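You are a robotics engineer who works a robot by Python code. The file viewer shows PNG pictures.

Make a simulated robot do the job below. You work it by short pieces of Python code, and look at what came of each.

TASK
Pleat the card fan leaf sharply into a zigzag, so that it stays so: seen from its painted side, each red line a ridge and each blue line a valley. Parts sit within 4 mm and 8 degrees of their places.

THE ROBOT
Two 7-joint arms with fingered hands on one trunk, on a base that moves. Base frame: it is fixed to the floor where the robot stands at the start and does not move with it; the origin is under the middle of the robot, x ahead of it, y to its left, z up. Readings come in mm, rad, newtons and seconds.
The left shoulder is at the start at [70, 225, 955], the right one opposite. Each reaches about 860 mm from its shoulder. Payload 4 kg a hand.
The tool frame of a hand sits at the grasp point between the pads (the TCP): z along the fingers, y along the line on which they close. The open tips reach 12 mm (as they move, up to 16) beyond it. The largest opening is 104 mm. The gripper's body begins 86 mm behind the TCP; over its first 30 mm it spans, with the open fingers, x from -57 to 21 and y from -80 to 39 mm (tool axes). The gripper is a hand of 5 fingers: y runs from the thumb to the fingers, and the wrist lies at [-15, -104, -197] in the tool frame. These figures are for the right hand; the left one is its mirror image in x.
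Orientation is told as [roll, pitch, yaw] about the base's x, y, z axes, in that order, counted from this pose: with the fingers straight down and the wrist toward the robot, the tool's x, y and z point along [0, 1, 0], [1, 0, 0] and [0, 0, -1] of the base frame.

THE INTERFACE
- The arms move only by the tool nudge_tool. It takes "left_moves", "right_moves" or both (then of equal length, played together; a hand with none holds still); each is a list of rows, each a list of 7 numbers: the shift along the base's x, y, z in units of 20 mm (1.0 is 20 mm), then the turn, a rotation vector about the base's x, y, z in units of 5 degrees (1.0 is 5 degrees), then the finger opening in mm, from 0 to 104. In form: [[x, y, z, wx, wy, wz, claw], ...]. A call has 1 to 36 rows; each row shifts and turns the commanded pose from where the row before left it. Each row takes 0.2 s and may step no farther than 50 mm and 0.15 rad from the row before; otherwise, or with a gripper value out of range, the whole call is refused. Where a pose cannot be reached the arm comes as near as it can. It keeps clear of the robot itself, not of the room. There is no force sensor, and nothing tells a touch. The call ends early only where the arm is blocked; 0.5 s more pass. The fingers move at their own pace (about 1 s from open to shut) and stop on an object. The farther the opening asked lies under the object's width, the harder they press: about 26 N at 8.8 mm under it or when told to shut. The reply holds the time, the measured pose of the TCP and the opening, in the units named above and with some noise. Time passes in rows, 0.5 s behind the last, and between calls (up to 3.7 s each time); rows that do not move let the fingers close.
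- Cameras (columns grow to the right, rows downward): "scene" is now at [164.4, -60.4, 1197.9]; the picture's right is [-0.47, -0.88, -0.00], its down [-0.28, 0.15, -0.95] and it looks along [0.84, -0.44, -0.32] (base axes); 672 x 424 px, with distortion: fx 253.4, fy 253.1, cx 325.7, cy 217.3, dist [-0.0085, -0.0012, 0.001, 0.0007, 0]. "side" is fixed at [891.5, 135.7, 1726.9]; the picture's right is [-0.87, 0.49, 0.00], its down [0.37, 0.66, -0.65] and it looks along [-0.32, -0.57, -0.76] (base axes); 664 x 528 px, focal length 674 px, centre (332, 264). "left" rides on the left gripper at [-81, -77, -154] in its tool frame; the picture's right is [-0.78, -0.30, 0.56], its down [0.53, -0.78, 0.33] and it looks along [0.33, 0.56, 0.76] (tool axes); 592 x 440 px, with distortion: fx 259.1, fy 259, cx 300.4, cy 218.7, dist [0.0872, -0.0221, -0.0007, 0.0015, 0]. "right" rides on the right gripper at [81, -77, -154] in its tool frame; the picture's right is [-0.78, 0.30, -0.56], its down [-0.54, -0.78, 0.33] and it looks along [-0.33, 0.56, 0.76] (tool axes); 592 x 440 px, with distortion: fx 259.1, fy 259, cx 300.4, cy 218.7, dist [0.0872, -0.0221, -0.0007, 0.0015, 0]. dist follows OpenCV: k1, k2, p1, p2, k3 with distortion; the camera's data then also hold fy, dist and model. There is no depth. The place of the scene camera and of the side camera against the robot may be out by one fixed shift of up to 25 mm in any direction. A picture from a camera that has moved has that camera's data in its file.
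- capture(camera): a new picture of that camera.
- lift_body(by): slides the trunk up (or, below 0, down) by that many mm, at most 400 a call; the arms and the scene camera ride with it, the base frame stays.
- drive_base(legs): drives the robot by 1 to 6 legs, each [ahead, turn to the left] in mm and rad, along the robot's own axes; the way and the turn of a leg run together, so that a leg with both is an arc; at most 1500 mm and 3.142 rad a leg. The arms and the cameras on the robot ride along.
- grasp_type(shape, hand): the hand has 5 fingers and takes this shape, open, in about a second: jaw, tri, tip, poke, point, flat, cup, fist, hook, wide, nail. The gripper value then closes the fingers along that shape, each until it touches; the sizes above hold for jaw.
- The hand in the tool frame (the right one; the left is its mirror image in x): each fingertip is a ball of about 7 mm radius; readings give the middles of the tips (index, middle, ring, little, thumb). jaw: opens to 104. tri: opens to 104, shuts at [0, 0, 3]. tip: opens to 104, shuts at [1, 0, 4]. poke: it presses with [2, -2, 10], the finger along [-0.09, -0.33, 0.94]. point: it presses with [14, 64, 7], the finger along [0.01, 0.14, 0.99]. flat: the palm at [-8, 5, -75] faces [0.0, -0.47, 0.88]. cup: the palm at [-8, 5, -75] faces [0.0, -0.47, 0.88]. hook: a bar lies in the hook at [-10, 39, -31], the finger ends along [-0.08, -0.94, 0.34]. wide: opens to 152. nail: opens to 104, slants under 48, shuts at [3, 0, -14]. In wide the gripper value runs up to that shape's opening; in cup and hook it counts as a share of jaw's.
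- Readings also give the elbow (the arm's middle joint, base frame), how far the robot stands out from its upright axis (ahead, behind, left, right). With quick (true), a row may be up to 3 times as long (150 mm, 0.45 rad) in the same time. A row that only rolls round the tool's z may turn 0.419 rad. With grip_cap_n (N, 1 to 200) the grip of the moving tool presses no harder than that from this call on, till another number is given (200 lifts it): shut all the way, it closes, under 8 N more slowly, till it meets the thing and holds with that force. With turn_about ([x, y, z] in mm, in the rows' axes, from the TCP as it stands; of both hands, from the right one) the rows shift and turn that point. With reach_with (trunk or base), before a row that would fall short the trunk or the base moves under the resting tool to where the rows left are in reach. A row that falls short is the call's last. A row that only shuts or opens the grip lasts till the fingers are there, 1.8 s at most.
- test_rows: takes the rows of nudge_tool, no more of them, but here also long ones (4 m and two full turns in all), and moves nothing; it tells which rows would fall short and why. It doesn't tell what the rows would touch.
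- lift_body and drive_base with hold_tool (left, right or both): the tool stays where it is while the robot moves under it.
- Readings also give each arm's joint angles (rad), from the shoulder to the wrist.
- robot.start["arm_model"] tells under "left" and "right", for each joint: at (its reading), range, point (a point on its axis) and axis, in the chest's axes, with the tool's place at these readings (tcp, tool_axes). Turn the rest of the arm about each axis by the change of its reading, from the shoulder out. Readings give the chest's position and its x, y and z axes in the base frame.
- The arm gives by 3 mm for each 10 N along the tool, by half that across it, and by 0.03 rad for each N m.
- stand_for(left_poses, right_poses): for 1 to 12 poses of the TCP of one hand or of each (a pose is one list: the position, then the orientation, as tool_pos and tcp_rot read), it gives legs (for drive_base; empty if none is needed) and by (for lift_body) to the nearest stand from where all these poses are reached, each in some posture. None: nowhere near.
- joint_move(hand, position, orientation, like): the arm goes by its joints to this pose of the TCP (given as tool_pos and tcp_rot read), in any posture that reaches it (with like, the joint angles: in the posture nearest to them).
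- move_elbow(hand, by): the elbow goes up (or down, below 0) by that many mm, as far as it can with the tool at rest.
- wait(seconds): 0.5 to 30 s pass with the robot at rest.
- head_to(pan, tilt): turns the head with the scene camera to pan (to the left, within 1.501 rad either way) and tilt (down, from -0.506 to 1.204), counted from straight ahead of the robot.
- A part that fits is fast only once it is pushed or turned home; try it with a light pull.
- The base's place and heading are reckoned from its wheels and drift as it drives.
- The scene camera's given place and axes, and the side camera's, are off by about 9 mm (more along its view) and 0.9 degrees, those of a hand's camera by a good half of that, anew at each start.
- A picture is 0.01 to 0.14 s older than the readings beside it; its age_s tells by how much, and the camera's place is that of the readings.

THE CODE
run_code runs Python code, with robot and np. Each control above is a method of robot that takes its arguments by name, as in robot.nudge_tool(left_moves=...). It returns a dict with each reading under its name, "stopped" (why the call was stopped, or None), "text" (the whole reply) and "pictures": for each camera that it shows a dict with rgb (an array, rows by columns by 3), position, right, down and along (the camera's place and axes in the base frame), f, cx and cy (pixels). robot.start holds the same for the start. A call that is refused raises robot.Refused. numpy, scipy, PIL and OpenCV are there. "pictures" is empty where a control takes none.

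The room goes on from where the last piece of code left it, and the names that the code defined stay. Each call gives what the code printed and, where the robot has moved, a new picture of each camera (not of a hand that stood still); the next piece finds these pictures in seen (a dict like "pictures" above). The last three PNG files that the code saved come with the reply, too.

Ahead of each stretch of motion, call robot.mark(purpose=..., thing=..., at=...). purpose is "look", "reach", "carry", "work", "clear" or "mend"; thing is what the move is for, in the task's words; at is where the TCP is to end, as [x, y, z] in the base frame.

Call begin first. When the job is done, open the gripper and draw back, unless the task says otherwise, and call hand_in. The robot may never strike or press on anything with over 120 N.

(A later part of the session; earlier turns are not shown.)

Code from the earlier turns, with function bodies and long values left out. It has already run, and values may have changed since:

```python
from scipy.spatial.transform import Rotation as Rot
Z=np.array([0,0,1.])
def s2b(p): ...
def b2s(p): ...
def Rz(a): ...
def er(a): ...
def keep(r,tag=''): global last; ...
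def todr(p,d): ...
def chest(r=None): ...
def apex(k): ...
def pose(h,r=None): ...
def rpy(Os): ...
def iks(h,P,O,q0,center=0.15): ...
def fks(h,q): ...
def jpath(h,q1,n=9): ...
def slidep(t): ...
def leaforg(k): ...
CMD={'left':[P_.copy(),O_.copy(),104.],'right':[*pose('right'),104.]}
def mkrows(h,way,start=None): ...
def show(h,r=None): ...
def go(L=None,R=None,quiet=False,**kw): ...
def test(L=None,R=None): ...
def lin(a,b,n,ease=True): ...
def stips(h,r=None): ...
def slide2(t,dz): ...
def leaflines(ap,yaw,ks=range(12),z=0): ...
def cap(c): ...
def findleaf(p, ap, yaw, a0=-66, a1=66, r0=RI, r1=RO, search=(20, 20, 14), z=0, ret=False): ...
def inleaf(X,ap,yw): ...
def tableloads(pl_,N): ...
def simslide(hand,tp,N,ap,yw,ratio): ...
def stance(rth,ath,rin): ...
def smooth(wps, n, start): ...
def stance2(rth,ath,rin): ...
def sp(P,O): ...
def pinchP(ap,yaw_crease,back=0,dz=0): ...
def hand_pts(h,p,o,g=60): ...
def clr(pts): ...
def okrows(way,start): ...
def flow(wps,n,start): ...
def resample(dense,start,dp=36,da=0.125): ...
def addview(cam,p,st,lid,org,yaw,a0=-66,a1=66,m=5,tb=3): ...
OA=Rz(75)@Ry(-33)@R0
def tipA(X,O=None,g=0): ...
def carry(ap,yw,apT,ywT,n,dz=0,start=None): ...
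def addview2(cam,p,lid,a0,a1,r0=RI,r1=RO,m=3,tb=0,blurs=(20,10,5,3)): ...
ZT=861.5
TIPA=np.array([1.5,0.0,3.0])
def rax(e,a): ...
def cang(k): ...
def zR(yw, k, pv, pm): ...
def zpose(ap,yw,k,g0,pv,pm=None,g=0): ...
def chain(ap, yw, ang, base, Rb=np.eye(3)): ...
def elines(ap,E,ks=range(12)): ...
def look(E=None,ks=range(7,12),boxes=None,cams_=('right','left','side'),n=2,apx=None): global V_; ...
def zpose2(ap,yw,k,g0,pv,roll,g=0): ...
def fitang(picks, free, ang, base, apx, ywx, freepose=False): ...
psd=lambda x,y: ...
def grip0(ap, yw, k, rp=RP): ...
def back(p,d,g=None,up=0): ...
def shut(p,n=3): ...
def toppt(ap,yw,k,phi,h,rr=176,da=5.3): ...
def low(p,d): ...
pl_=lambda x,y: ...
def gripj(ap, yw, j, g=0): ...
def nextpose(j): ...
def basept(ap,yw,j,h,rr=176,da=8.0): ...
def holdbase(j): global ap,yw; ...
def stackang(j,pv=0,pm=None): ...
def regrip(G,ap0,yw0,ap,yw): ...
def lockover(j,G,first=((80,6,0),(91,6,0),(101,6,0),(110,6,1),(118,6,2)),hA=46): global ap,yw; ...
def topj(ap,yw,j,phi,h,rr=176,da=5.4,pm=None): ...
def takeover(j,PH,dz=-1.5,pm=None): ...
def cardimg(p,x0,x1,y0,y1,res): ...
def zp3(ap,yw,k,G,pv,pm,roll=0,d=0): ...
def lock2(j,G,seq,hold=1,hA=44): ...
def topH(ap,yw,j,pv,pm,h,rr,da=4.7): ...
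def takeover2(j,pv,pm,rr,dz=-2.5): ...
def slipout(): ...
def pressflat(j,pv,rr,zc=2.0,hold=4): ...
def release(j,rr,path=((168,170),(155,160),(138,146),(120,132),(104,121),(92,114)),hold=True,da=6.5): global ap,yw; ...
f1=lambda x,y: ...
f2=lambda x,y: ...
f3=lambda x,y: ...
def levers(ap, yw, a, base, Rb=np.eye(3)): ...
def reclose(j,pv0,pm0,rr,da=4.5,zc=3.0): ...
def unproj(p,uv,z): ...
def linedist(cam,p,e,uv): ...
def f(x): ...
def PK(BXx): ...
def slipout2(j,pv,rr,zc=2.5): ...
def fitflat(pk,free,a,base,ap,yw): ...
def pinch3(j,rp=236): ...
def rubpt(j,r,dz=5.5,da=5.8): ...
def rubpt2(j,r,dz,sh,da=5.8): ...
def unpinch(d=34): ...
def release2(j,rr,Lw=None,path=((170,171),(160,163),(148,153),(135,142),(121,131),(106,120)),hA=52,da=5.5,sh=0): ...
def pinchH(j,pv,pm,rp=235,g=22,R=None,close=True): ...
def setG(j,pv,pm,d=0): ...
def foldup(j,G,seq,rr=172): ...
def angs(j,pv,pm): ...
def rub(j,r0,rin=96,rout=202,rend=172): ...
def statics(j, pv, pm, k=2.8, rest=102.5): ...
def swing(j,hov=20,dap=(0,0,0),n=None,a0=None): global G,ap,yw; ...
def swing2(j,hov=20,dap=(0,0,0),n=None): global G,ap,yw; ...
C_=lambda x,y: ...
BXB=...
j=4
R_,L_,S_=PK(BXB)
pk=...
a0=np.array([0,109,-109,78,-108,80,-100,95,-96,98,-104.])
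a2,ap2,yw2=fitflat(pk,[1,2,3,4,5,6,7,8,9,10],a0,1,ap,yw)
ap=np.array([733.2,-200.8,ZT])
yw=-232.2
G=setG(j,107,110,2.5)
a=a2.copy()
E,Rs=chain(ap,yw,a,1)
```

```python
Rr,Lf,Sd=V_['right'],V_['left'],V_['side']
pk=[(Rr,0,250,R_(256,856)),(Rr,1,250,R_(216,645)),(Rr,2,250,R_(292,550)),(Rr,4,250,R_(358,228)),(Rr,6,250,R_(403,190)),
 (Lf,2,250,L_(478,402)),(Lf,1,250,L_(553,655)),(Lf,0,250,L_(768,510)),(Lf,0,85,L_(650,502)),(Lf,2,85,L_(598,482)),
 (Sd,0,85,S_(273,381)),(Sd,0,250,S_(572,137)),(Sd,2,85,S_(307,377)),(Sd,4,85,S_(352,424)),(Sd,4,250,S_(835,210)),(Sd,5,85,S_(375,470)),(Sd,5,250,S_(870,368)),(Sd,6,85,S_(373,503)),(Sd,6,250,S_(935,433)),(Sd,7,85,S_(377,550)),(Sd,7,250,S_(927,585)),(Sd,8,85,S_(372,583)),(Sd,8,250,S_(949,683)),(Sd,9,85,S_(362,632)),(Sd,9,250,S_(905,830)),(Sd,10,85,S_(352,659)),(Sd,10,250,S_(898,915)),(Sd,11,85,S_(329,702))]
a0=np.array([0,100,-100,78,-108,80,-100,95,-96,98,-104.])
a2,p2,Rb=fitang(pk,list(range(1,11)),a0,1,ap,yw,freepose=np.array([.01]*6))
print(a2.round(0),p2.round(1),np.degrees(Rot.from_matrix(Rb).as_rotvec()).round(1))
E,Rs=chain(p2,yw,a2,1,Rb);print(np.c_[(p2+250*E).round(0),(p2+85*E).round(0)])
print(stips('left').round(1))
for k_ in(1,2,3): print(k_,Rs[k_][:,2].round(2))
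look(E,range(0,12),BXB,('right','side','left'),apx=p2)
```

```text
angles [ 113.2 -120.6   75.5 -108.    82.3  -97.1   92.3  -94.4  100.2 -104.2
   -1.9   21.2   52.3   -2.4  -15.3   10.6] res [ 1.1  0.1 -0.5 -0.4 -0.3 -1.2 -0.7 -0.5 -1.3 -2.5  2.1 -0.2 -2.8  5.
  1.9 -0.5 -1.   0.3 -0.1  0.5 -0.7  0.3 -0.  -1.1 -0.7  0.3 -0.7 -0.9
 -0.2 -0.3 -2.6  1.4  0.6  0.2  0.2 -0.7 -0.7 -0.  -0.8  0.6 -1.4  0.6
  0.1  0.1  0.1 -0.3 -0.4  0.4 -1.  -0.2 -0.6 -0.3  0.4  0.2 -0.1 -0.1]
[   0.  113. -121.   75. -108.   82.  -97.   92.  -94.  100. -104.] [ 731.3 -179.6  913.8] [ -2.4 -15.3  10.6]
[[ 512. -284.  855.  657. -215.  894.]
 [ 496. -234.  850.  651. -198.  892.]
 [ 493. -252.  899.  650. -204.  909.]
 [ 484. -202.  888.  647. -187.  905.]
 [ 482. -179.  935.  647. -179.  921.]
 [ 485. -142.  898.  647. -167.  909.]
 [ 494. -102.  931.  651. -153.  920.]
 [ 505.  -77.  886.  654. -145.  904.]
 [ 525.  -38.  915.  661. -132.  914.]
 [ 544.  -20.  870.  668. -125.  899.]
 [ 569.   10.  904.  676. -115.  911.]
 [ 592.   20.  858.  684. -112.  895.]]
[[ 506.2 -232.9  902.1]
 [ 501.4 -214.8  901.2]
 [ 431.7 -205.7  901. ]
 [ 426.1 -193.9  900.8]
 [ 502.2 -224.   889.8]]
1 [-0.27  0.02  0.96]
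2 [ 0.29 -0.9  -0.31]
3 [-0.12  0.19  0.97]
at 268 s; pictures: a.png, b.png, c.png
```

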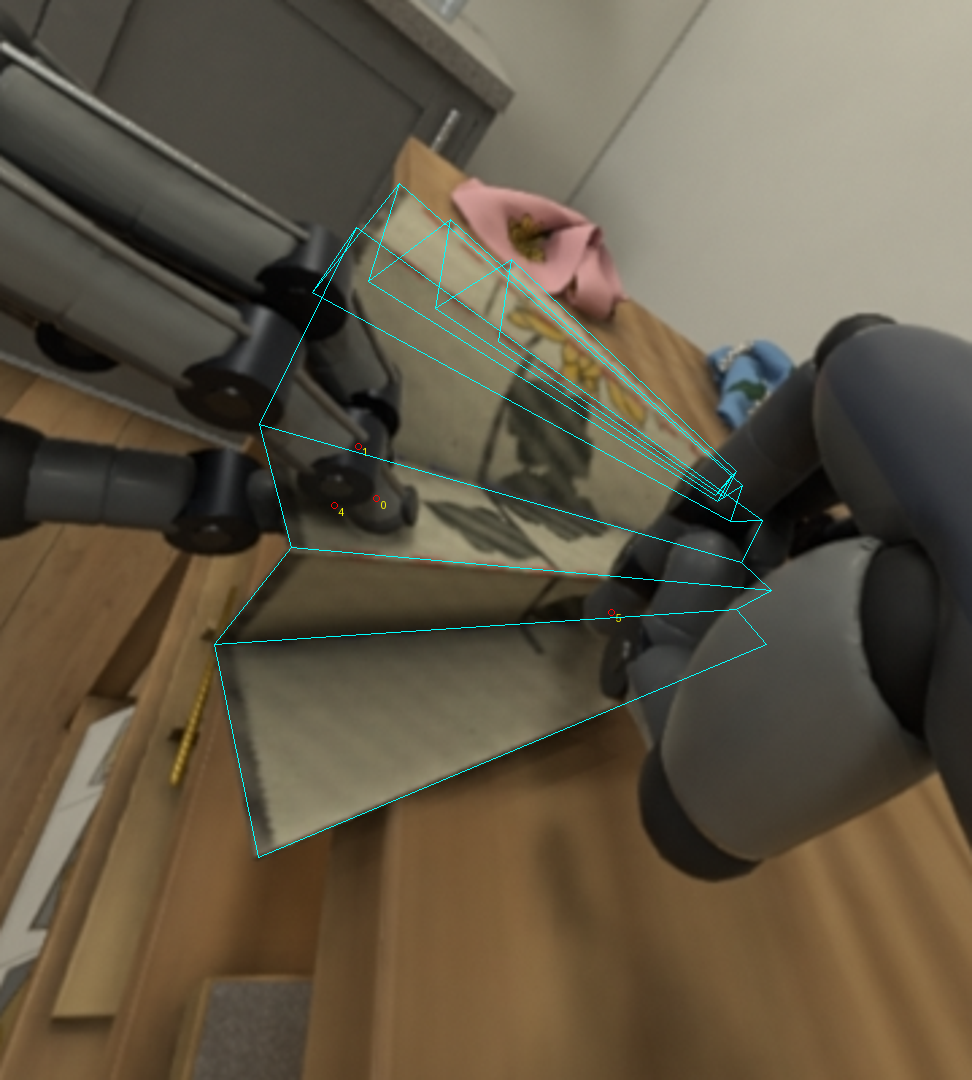

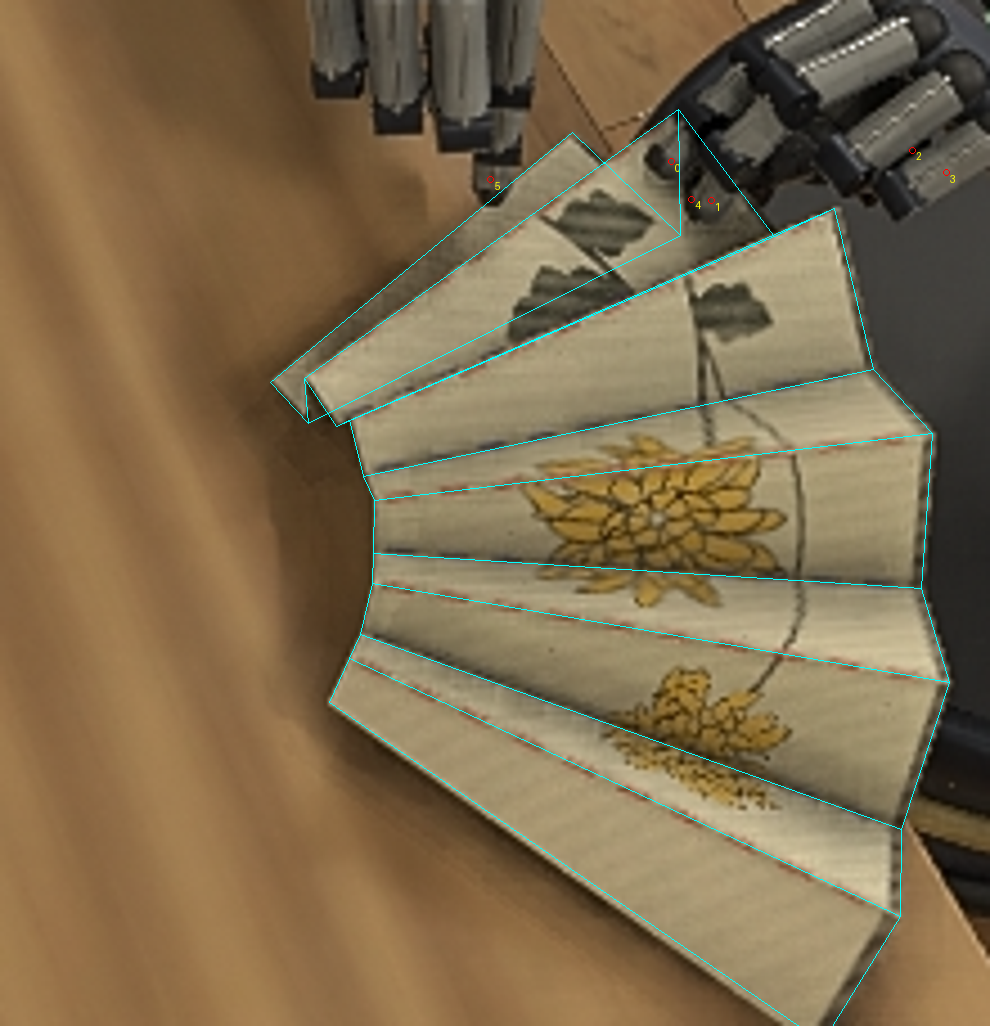

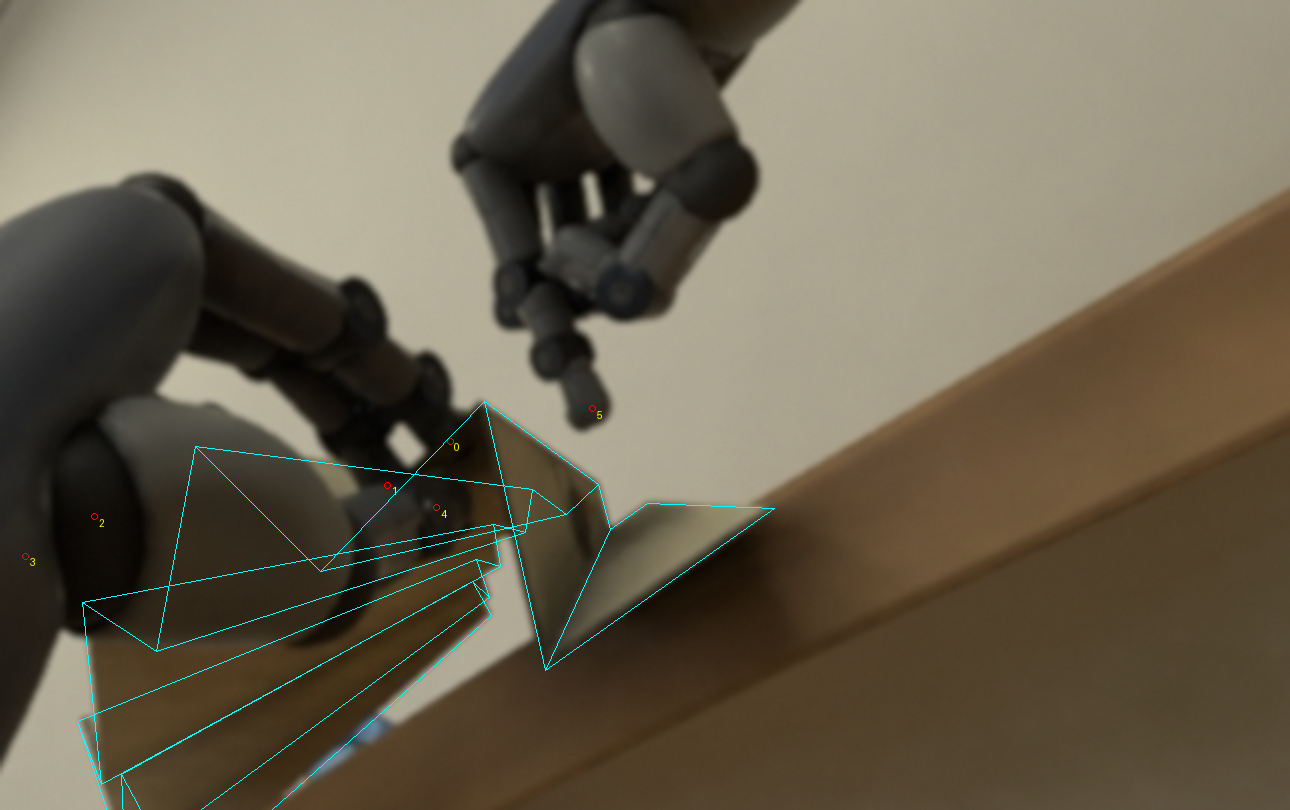

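```python
pA,RbA,aA,ywA=p2.copy(),Rb.copy(),a2.copy(),yw
RsA=Rs;R1A=RsA[1]
apB=np.array([735.5,-187,ZT]);ywB=-224.0;aB=aA.copy();aB[1]=137;aB[2]=-136
R1B=Rz(ywB)
def stateAB(t):
    R1=Rot.from_rotvec(Rot.from_matrix(R1B@R1A.T).as_rotvec()*t).as_matrix()@R1A
    E,Rs=chain(np.zeros(3),0,aA+(aB-aA)*t,1,R1);return pA+(apB-pA)*t,E,Rs
cL=CMD['left'];Pm=b2s(np.array(last['left_tool_pos'])) if 'left_tool_pos' in last else None
print(cL[0],Pm)
gl=RsA[3].T@(cL[0]-pA);print('pinch in P3',np.hypot(*gl[:2]).round(1),np.degrees(np.arctan2(gl[1],gl[0])).round(1),gl[2].round(1))
fl=165*er(cang(2)-4.2)
for t in (0,.25,.5,.75,1):
    p,E,Rs=stateAB(t)
    rc=(533-p[0])/E[1,0]
    print(t,'pinch',(p+Rs[3]@gl).round(1),'finger',(p+Rs[3]@fl).round(1),'c1@edge',(p+rc*E[1]).round(1),round(rc),'n3',Rs[3][:,2].round(2),'end',(p+250*E[11]).round(0))
p,E,Rs=stateAB(1);print(np.degrees(Rot.from_matrix(Rs[3]@RsA[3].T).as_rotvec()).round(1))
Gs=grip0(apB,ywB,2,rp=235);std=zp3(apB,ywB,1,Gs,137,136);print(std[0].round(1),np.degrees(Rot.from_matrix(std[1]@cL[1].T).as_rotvec()).round(1))
Gs=grip0(apB,ywB,0,rp=234);print(Gs[0].round(1),Gs[1][:,2].round(2))
```

```text
[ 500.55369584 -222.89770312  893.70338044] [ 499.6566664  -222.80714917  895.        ]
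pinch in P3 235.7 35.6 -0.2
0 pinch [ 500.6 -222.9  893.7] finger [ 570.9 -216.   901.1] c1@edge [ 533.  -225.5  859.7] 211 n3 [-0.12  0.19  0.97] end [592.  20. 858.]
0.25 pinch [ 501.2 -226.7  894.9] finger [ 571.8 -219.2  897.8] c1@edge [ 533.  -224.3  860.4] 208 n3 [-0.05  0.15  0.99] end [588.  19. 863.]
0.5 pinch [ 502.6 -230.3  895.6] finger [ 573.2 -222.3  894. ] c1@edge [ 533.  -223.5  860.8] 206 n3 [0.01 0.11 0.99] end [585.  17. 869.]
0.75 pinch [ 504.8 -233.8  895.8] finger [ 575.1 -225.3  889.8] c1@edge [ 533.  -223.   861.2] 205 n3 [0.08 0.06 0.99] end [585.  15. 874.]
1 pinch [ 507.7 -237.   895.3] finger [ 577.5 -228.1  885.2] c1@edge [ 533.  -222.7  861.5] 206 n3 [0.14 0.02 0.99] end [586.  13. 880.]
[ 9.8 15.3  1.4]
[ 505.8 -239.5  895.3] [-3.5 -0.3  6.3]
[ 507.8 -252.7  861. ] [ 0.96  0.28 -0.  ]
at 268 s; pictures: none, as the robot has not moved
```

```python
x0=CMD['right'][0]+OA@TIPA
def fpt(t,h):
    p,E,Rs=stateAB(t);return p+Rs[3]@fl+Z*h
W=[x0+[1,2,8],x0+[3,13,13.5],fpt(0,17)+[0,-6,0],fpt(0,11),fpt(0,7)]
ts=(.2,.4,.6,.8,1,1);hs=(5.5,5,4.5,4,3.5,3.0)
W+=[fpt(t,h) for t,h in zip(ts,hs)]
Rw=[tipA(w,g=104) for w in W]
cL=CMD['left'];Lw=[cL]*5
for t in ts:
    p,E,Rs=stateAB(t);Lw.append((p+Rs[3]@gl+np.array([0,-1.5,-1.3])*t,Rz(2.5*t)@cL[1],0))
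print(np.array(W).round(0));test(L=Lw,R=Rw)
robot.mark(purpose="mend",thing="pleat 5 of the fan leaf",at=s2b(Rw[-1][0]).round(0).tolist())
go(L=Lw,R=Rw)
ap,yw=apB.copy(),ywB
E,Rs=chain(ap,yw,aB,1)
look(E,range(0,12),BXB,('right','side','left'))
print(inleaf(stips('right'),ap,yw)[0].round(1),last['left_grip_width'])
```

```text
[[ 567. -246.  915.]
 [ 569. -235.  920.]
 [ 571. -222.  918.]
 [ 571. -216.  912.]
 [ 571. -216.  908.]
 [ 572. -219.  904.]
 [ 573. -221.  901.]
 [ 574. -224.  897.]
 [ 576. -226.  893.]
 [ 577. -228.  889.]
 [ 577. -228.  888.]]
every row is in reach
left fingertips at the last pose, as now bent (base frame): [[486.0, -300.0, 902.0], [483.0, -281.0, 900.0], [413.0, -268.0, 902.0], [408.0, -256.0, 901.0], [483.0, -291.0, 889.0]]
right fingertips at the last pose, as now bent (base frame): [[550.0, -285.0, 889.0], [550.0, -317.0, 928.0], [562.0, -329.0, 933.0], [572.0, -338.0, 937.0], [537.0, -308.0, 924.0]]
left P [ 508.  -238.2  894.6] lag [0.3 0.3 0.6] rot [-0.2 -0.1 -0.2] w 0.0 q [0.157, 0.803, -1.203, 2.269, 1.471, 1.438, -1.55]
   tips [[-8.9, 6.5, 4.2], [8.8, 4.6, 3.4], [24.8, -4.6, -65.7], [37.1, -6.3, -69.8], [0.1, -5.6, 1.9]]
right P [ 578.8 -229.   892.7] lag [0.3 1.1 2. ] rot [ 0.2 -0.1 -0.1] w 0.0 q [1.41, 0.335, -1.635, 1.721, 1.096, -0.267, 0.326]
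   tips [[2.4, 1.9, 4.3], [-8.9, -4.0, -46.4], [-24.0, -7.1, -54.7], [-37.3, -8.5, -61.3], [5.8, -3.3, -41.0]]
["left joints allow a turn about the tool's z of: [1.047, -2.793]", "right joints allow a turn about the tool's z of: [1.92, 0.0]"]
[162.4  57.4  28.6] 0.0
at 271 s; pictures: scene, right, left, side, a.png, b.png, c.png
```

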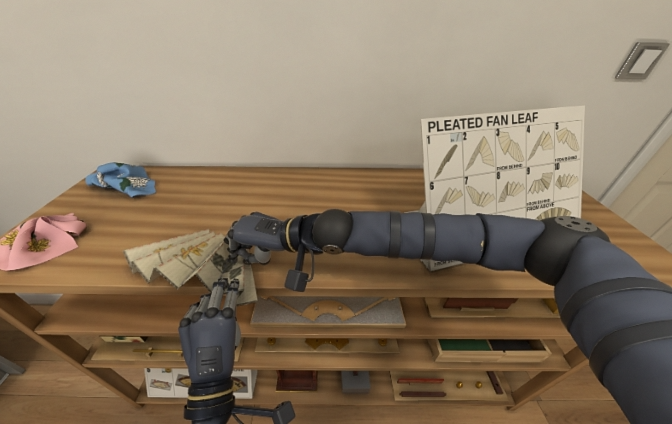

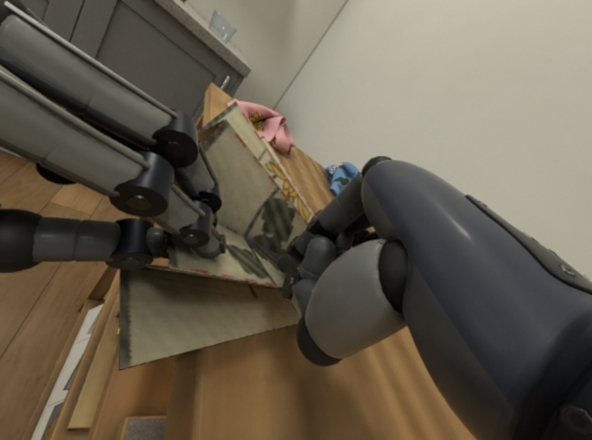

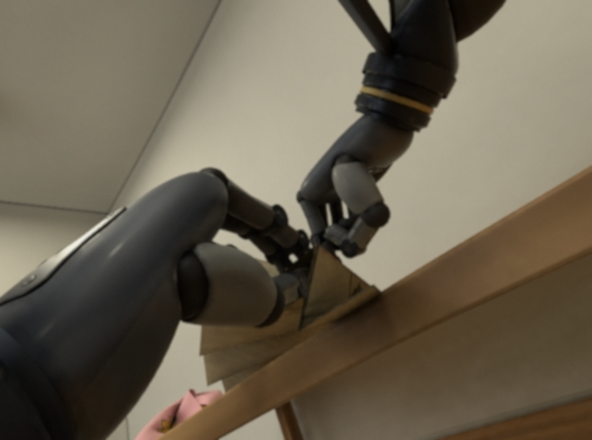

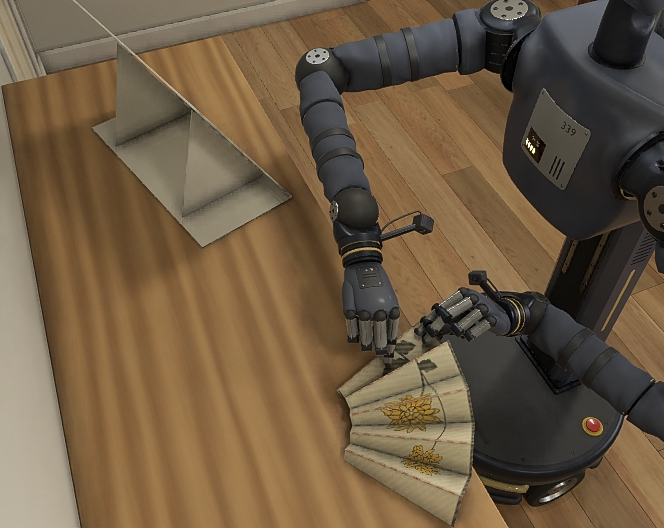

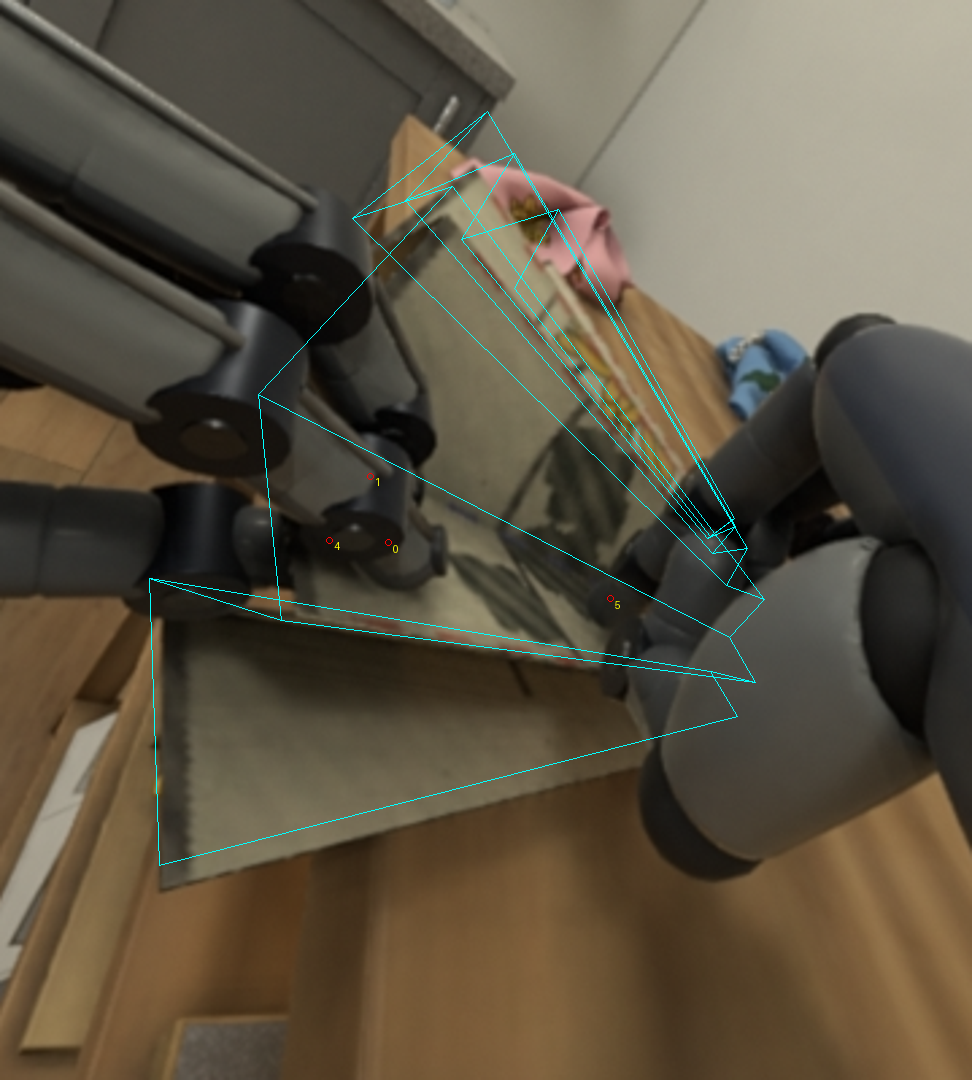

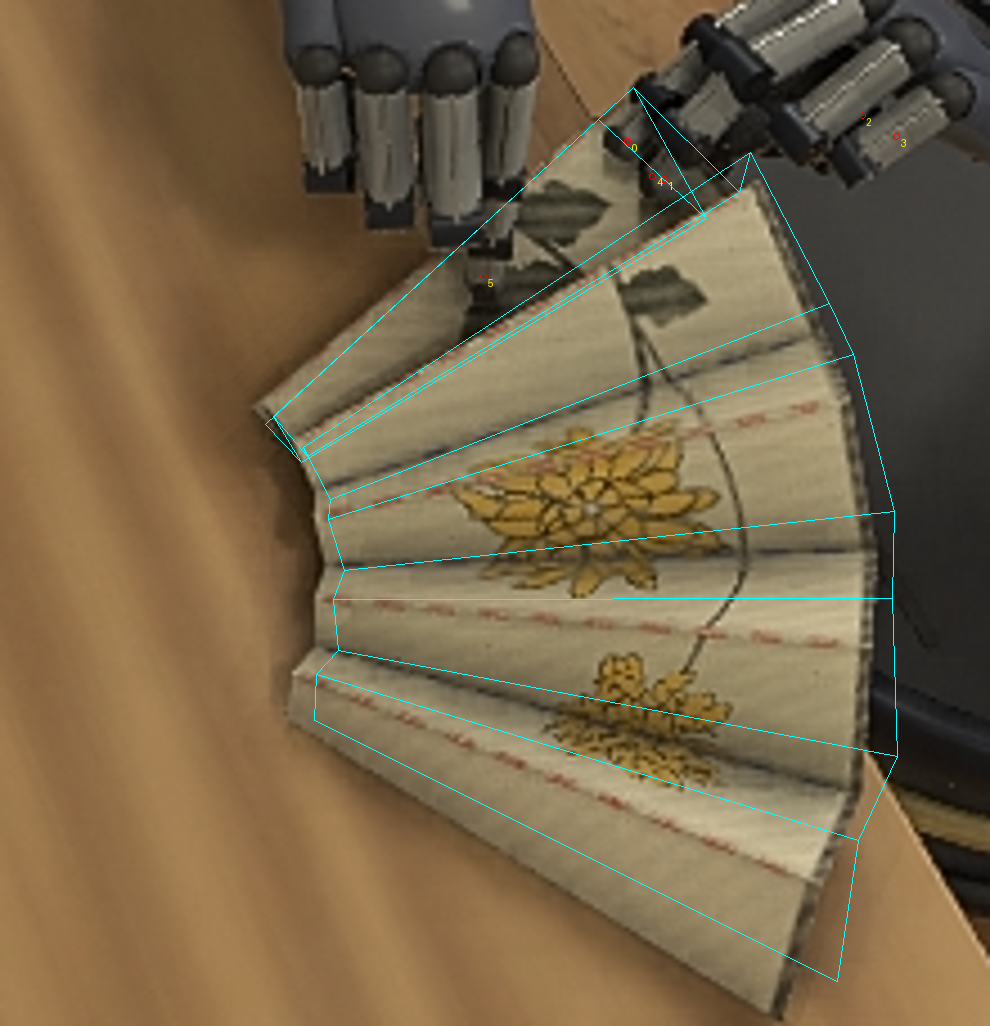

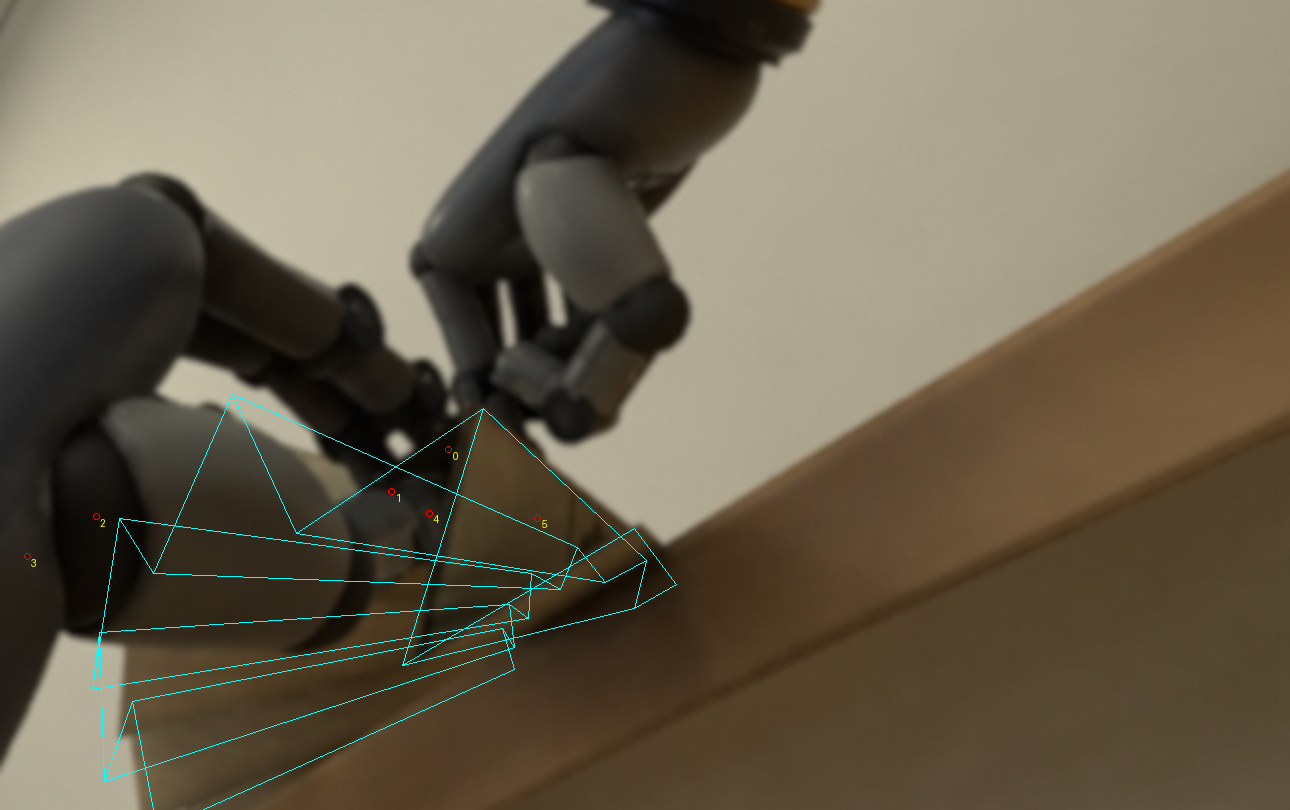

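```python
Rr,Lf,Sd=V_['right'],V_['left'],V_['side']
pk=[(Rr,0,250,R_(162,890)),(Rr,4,250,R_(443,214)),(Rr,6,250,R_(470,172)),(Rr,2,250,R_(292,612)),(Lf,1,250,L_(421,660)),(Lf,2,250,L_(470,408)),(Lf,0,250,L_(640,522))]
pk+=[(Sd,k_,r_,S_(*p_)) for k_,r_,p_ in [(0,85,(252,407)),(4,250,(760,182)),(5,250,(830,330)),(6,250,(851,402)),(7,250,(877,552)),(8,250,(875,645)),(9,250,(855,795)),(10,250,(822,882)),(11,250,(781,1019)),(11,85,(287,717)),(10,85,(294,673)),(9,85,(316,650)),(8,85,(315,600)),(7,85,(323,568)),(6,85,(313,520)),(5,85,(316,487)),(4,85,(291,440))]]
a2,ap2,yw2=fitflat(pk,list(range(1,11)),aB,1,ap,yw)
print(a2.round(0),ap2.round(1),round(yw2,1))
E,Rs=chain(ap2,yw2,a2,1);print((ap2+250*E).round(0))
T0=stips('right')[0];print('finger in P3',inleaf(ap2+Rz(yw2)@Rs[3].T@(T0-ap2),ap2,yw2).round(1),'left',inleaf(ap2+(stips('left')-ap2)@Rs[3]@Rz(yw2).T,ap2,yw2).round(1))
look(E,range(0,12),BXB,('right','side','left'),apx=ap2)
```

```text
angles [ 1.330e+02 -1.390e+02  7.580e+01 -1.060e+02  7.830e+01 -9.700e+01
  9.640e+01 -9.370e+01  1.003e+02 -1.014e+02  3.600e+00 -9.600e+00
 -1.000e-01 -1.000e-01 -1.000e-01 -1.700e+00] res [-1.2 -1.  -1.5 -2.  -1.  -4.3  0.9 -0.2 -0.8  0.2  3.4 -2.6  2.9  0.3
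 -0.8  0.3 -1.5 -1.  -2.2  0.3 -0.5  0.6 -1.1 -0.2 -1.   0.2  0.9  0.2
  0.3  0.1  0.4 -0.  -0.7  0.3 -0.4 -0.  -0.6 -0.4 -0.4 -0.2  0.1  0.1
 -0.2  0.2 -0.9  1.5 -0.4  0.3]
[   0.  133. -139.   76. -106.   78.  -97.   96.  -94.  100. -101.] [ 739.1 -196.6  861.5] -225.7
[[ 505. -283.  862.]
 [ 492. -233.  862.]
 [ 502. -267.  900.]
 [ 492. -216.  894.]
 [ 502. -196.  941.]
 [ 497. -155.  909.]
 [ 515. -117.  939.]
 [ 515.  -91.  894.]
 [ 542.  -55.  921.]
 [ 551.  -32.  875.]
 [ 584.   -6.  906.]
 [ 599.   10.  859.]]
finger in P3 [[166.3  35.5   5.3]] left [[ 2.333e+02  3.820e+01  4.400e+00]
 [ 2.337e+02  3.380e+01  5.800e+00]
 [ 3.036e+02  3.080e+01 -4.000e-01]
 [ 3.088e+02  2.850e+01  2.000e-01]
 [ 2.352e+02  3.550e+01 -5.800e+00]]
at 271 s; pictures: a.png, b.png, c.png
```

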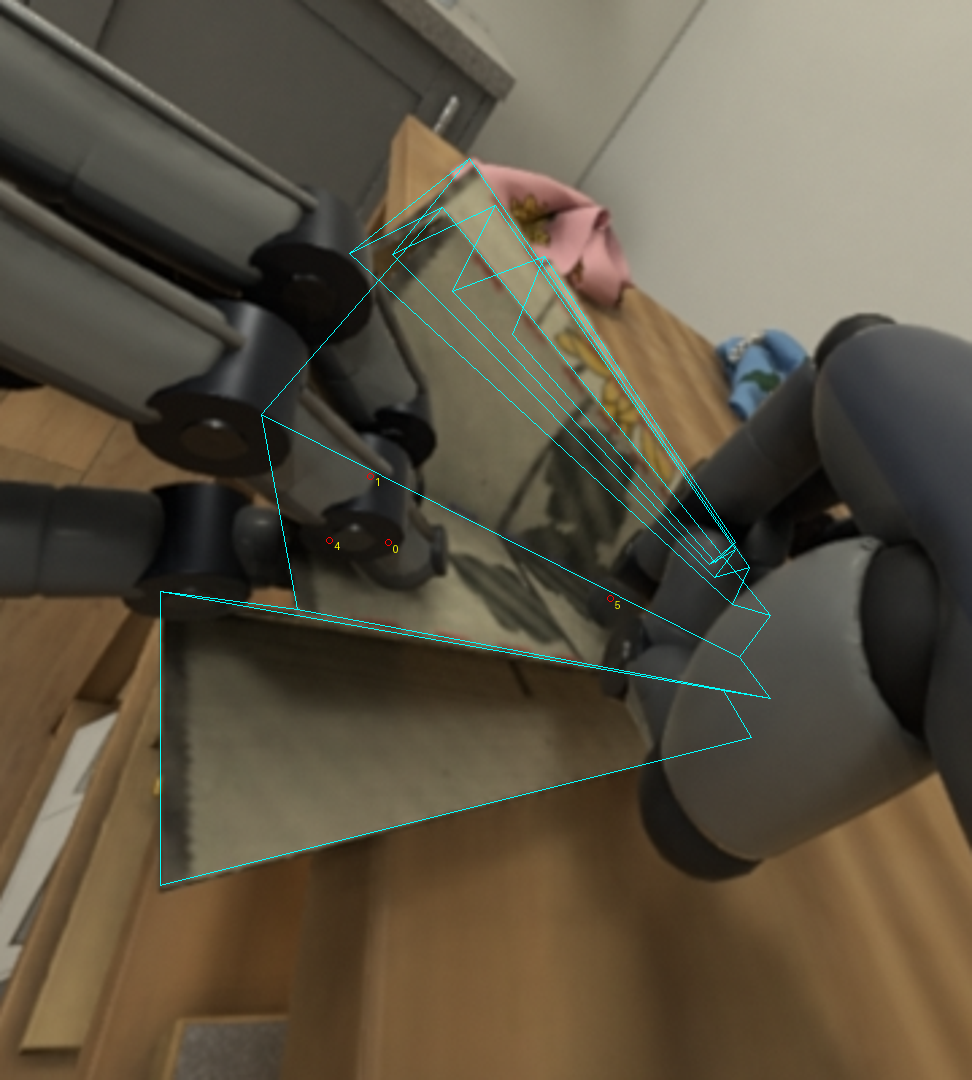

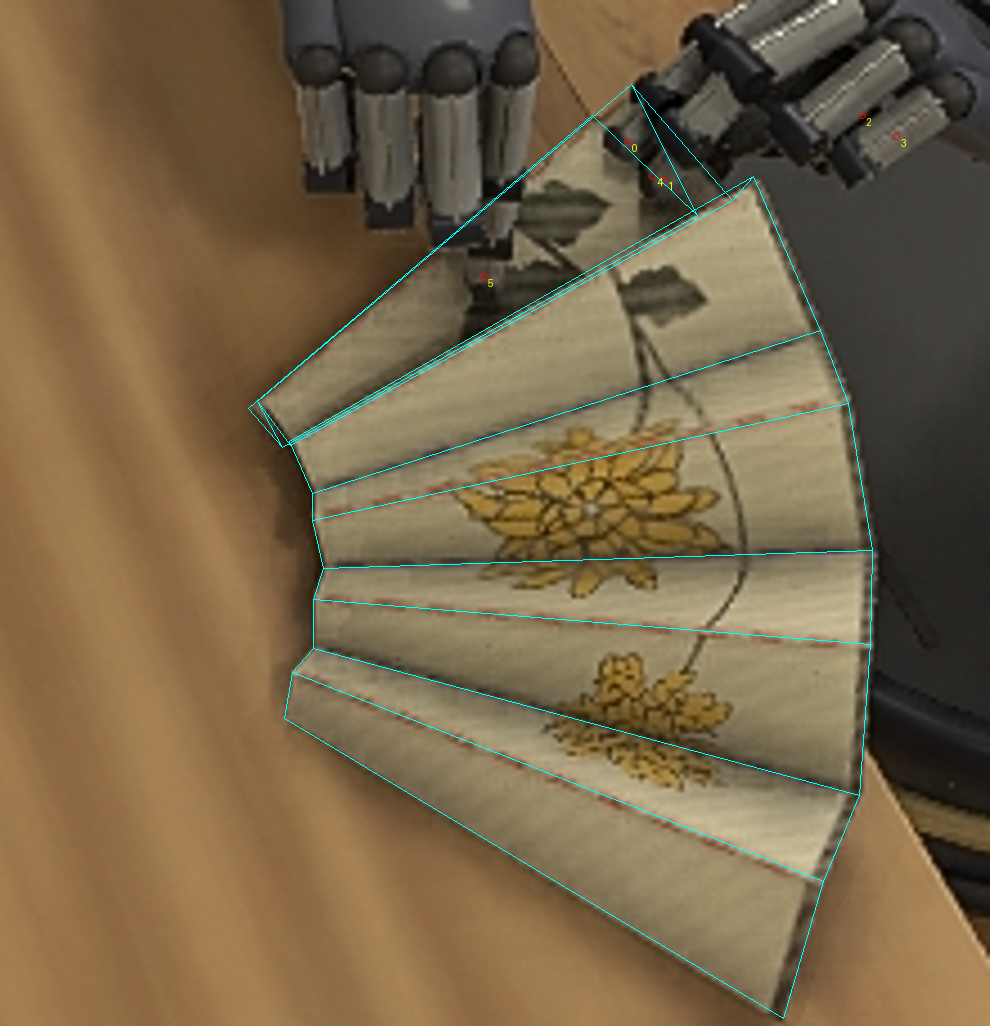

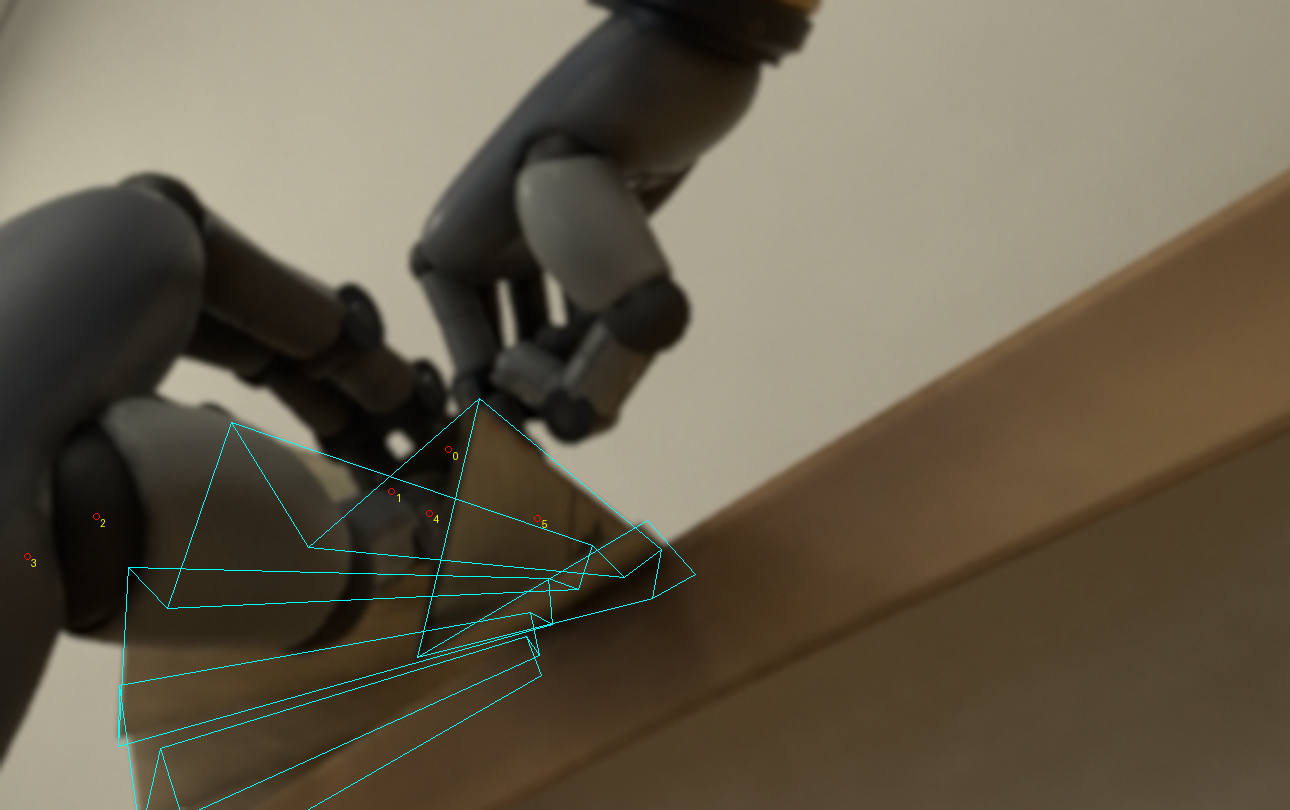

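```python
ap=np.array([738.5,-195.8,ZT]);yw=-225.6
G=setG(j,133,138,0.5)
x0=CMD['right'][0]+OA@TIPA;tR=er(yw+cang(1)+96)
def p3pt(pv,pm,da,rr=166): return ap+zR(yw,1,pv,pm)@(rr*er(yw+cang(2)-da))
b0=p3pt(133,138,6.3);print(x0.round(1),b0.round(1),stips('right')[0].round(1))
off=x0-b0
steps=[(133,138,6.3,2.2),(133,138,5.0,2.6),(134,138,4.0,2.6),(136,138,4.0,1.8),(138,138.5,4.2,1.0),(140,139,4.3,0.6)]
Rw=[tipA(p3pt(pv,pm,da)+off+Z*h,g=104) for pv,pm,da,h in steps]
Lw=[CMD['left']]*2+[zp3(ap,yw,1,G,pv,pm,0,0.3) for pv,pm,da,h in steps[2:]]
print(np.array([w[0] for w in Lw]).round(1),np.array([w[0]+OA@TIPA for w in Rw]).round(1))
robot.mark(purpose="work",thing="pleat 5 of the fan leaf",at=s2b(Rw[-1][0]).round(0).tolist())
go(L=Lw,R=Rw)
a=a2.copy();a[1]=140;a[2]=-139;a[3]=73
E,Rs=chain(ap,yw,a,1)
look(E,range(0,12),BXB,('right','side','left'))
print(inleaf(stips('right'),ap,yw)[0].round(1),last['left_grip_width'])
```

```text
G [[237.   35.9  -1. ]] [[238.   36.1  -0.5]] [-0.2 -1.2  9.7]
[ 577.5 -228.1  888.2] [ 576.9 -225.2  885.2] [ 577.5 -224.6  890.1]
[[ 507.7 -238.5  894. ]
 [ 507.7 -238.5  894. ]
 [ 507.8 -239.1  894. ]
 [ 508.  -240.2  893.7]
 [ 508.1 -241.4  893.1]
 [ 508.2 -242.5  892.5]] [[ 577.5 -228.1  890.4]
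 [ 578.2 -231.8  891.1]
 [ 578.9 -235.   891.1]
 [ 579.1 -235.9  889.9]
 [ 579.  -236.1  888.5]
 [ 579.1 -236.6  887.5]]
left P [ 506.8 -241.8  893.1] lag [-1.4  0.7  0.6] rot [-0.1 -0.2 -0.1] w 0.0 q [0.161, 0.819, -1.21, 2.272, 1.468, 1.398, -1.634]
   tips [[-8.9, 6.5, 4.2], [8.5, 5.1, 4.2], [24.8, -4.6, -65.7], [37.1, -6.3, -69.8], [0.1, -5.6, 1.9]]
right P [ 579.5 -237.3  892.7] lag [-0.6  1.3  2.7] rot [ 0.2 -0.1 -0.1] w 0.0 q [1.426, 0.358, -1.655, 1.731, 1.126, -0.246, 0.305]
   tips [[3.2, -2.5, 1.7], [-8.9, -4.0, -46.4], [-24.0, -7.1, -54.7], [-37.3, -8.5, -61.3], [5.7, -3.8, -40.9]]
["left joints allow a turn about the tool's z of: [0.873, -2.793]", "right joints allow a turn about the tool's z of: [1.92, 0.0]"]
[167.7  60.   28.4] 0.0
at 272 s; pictures: scene, right, left, side, a.png, b.png, c.png
```

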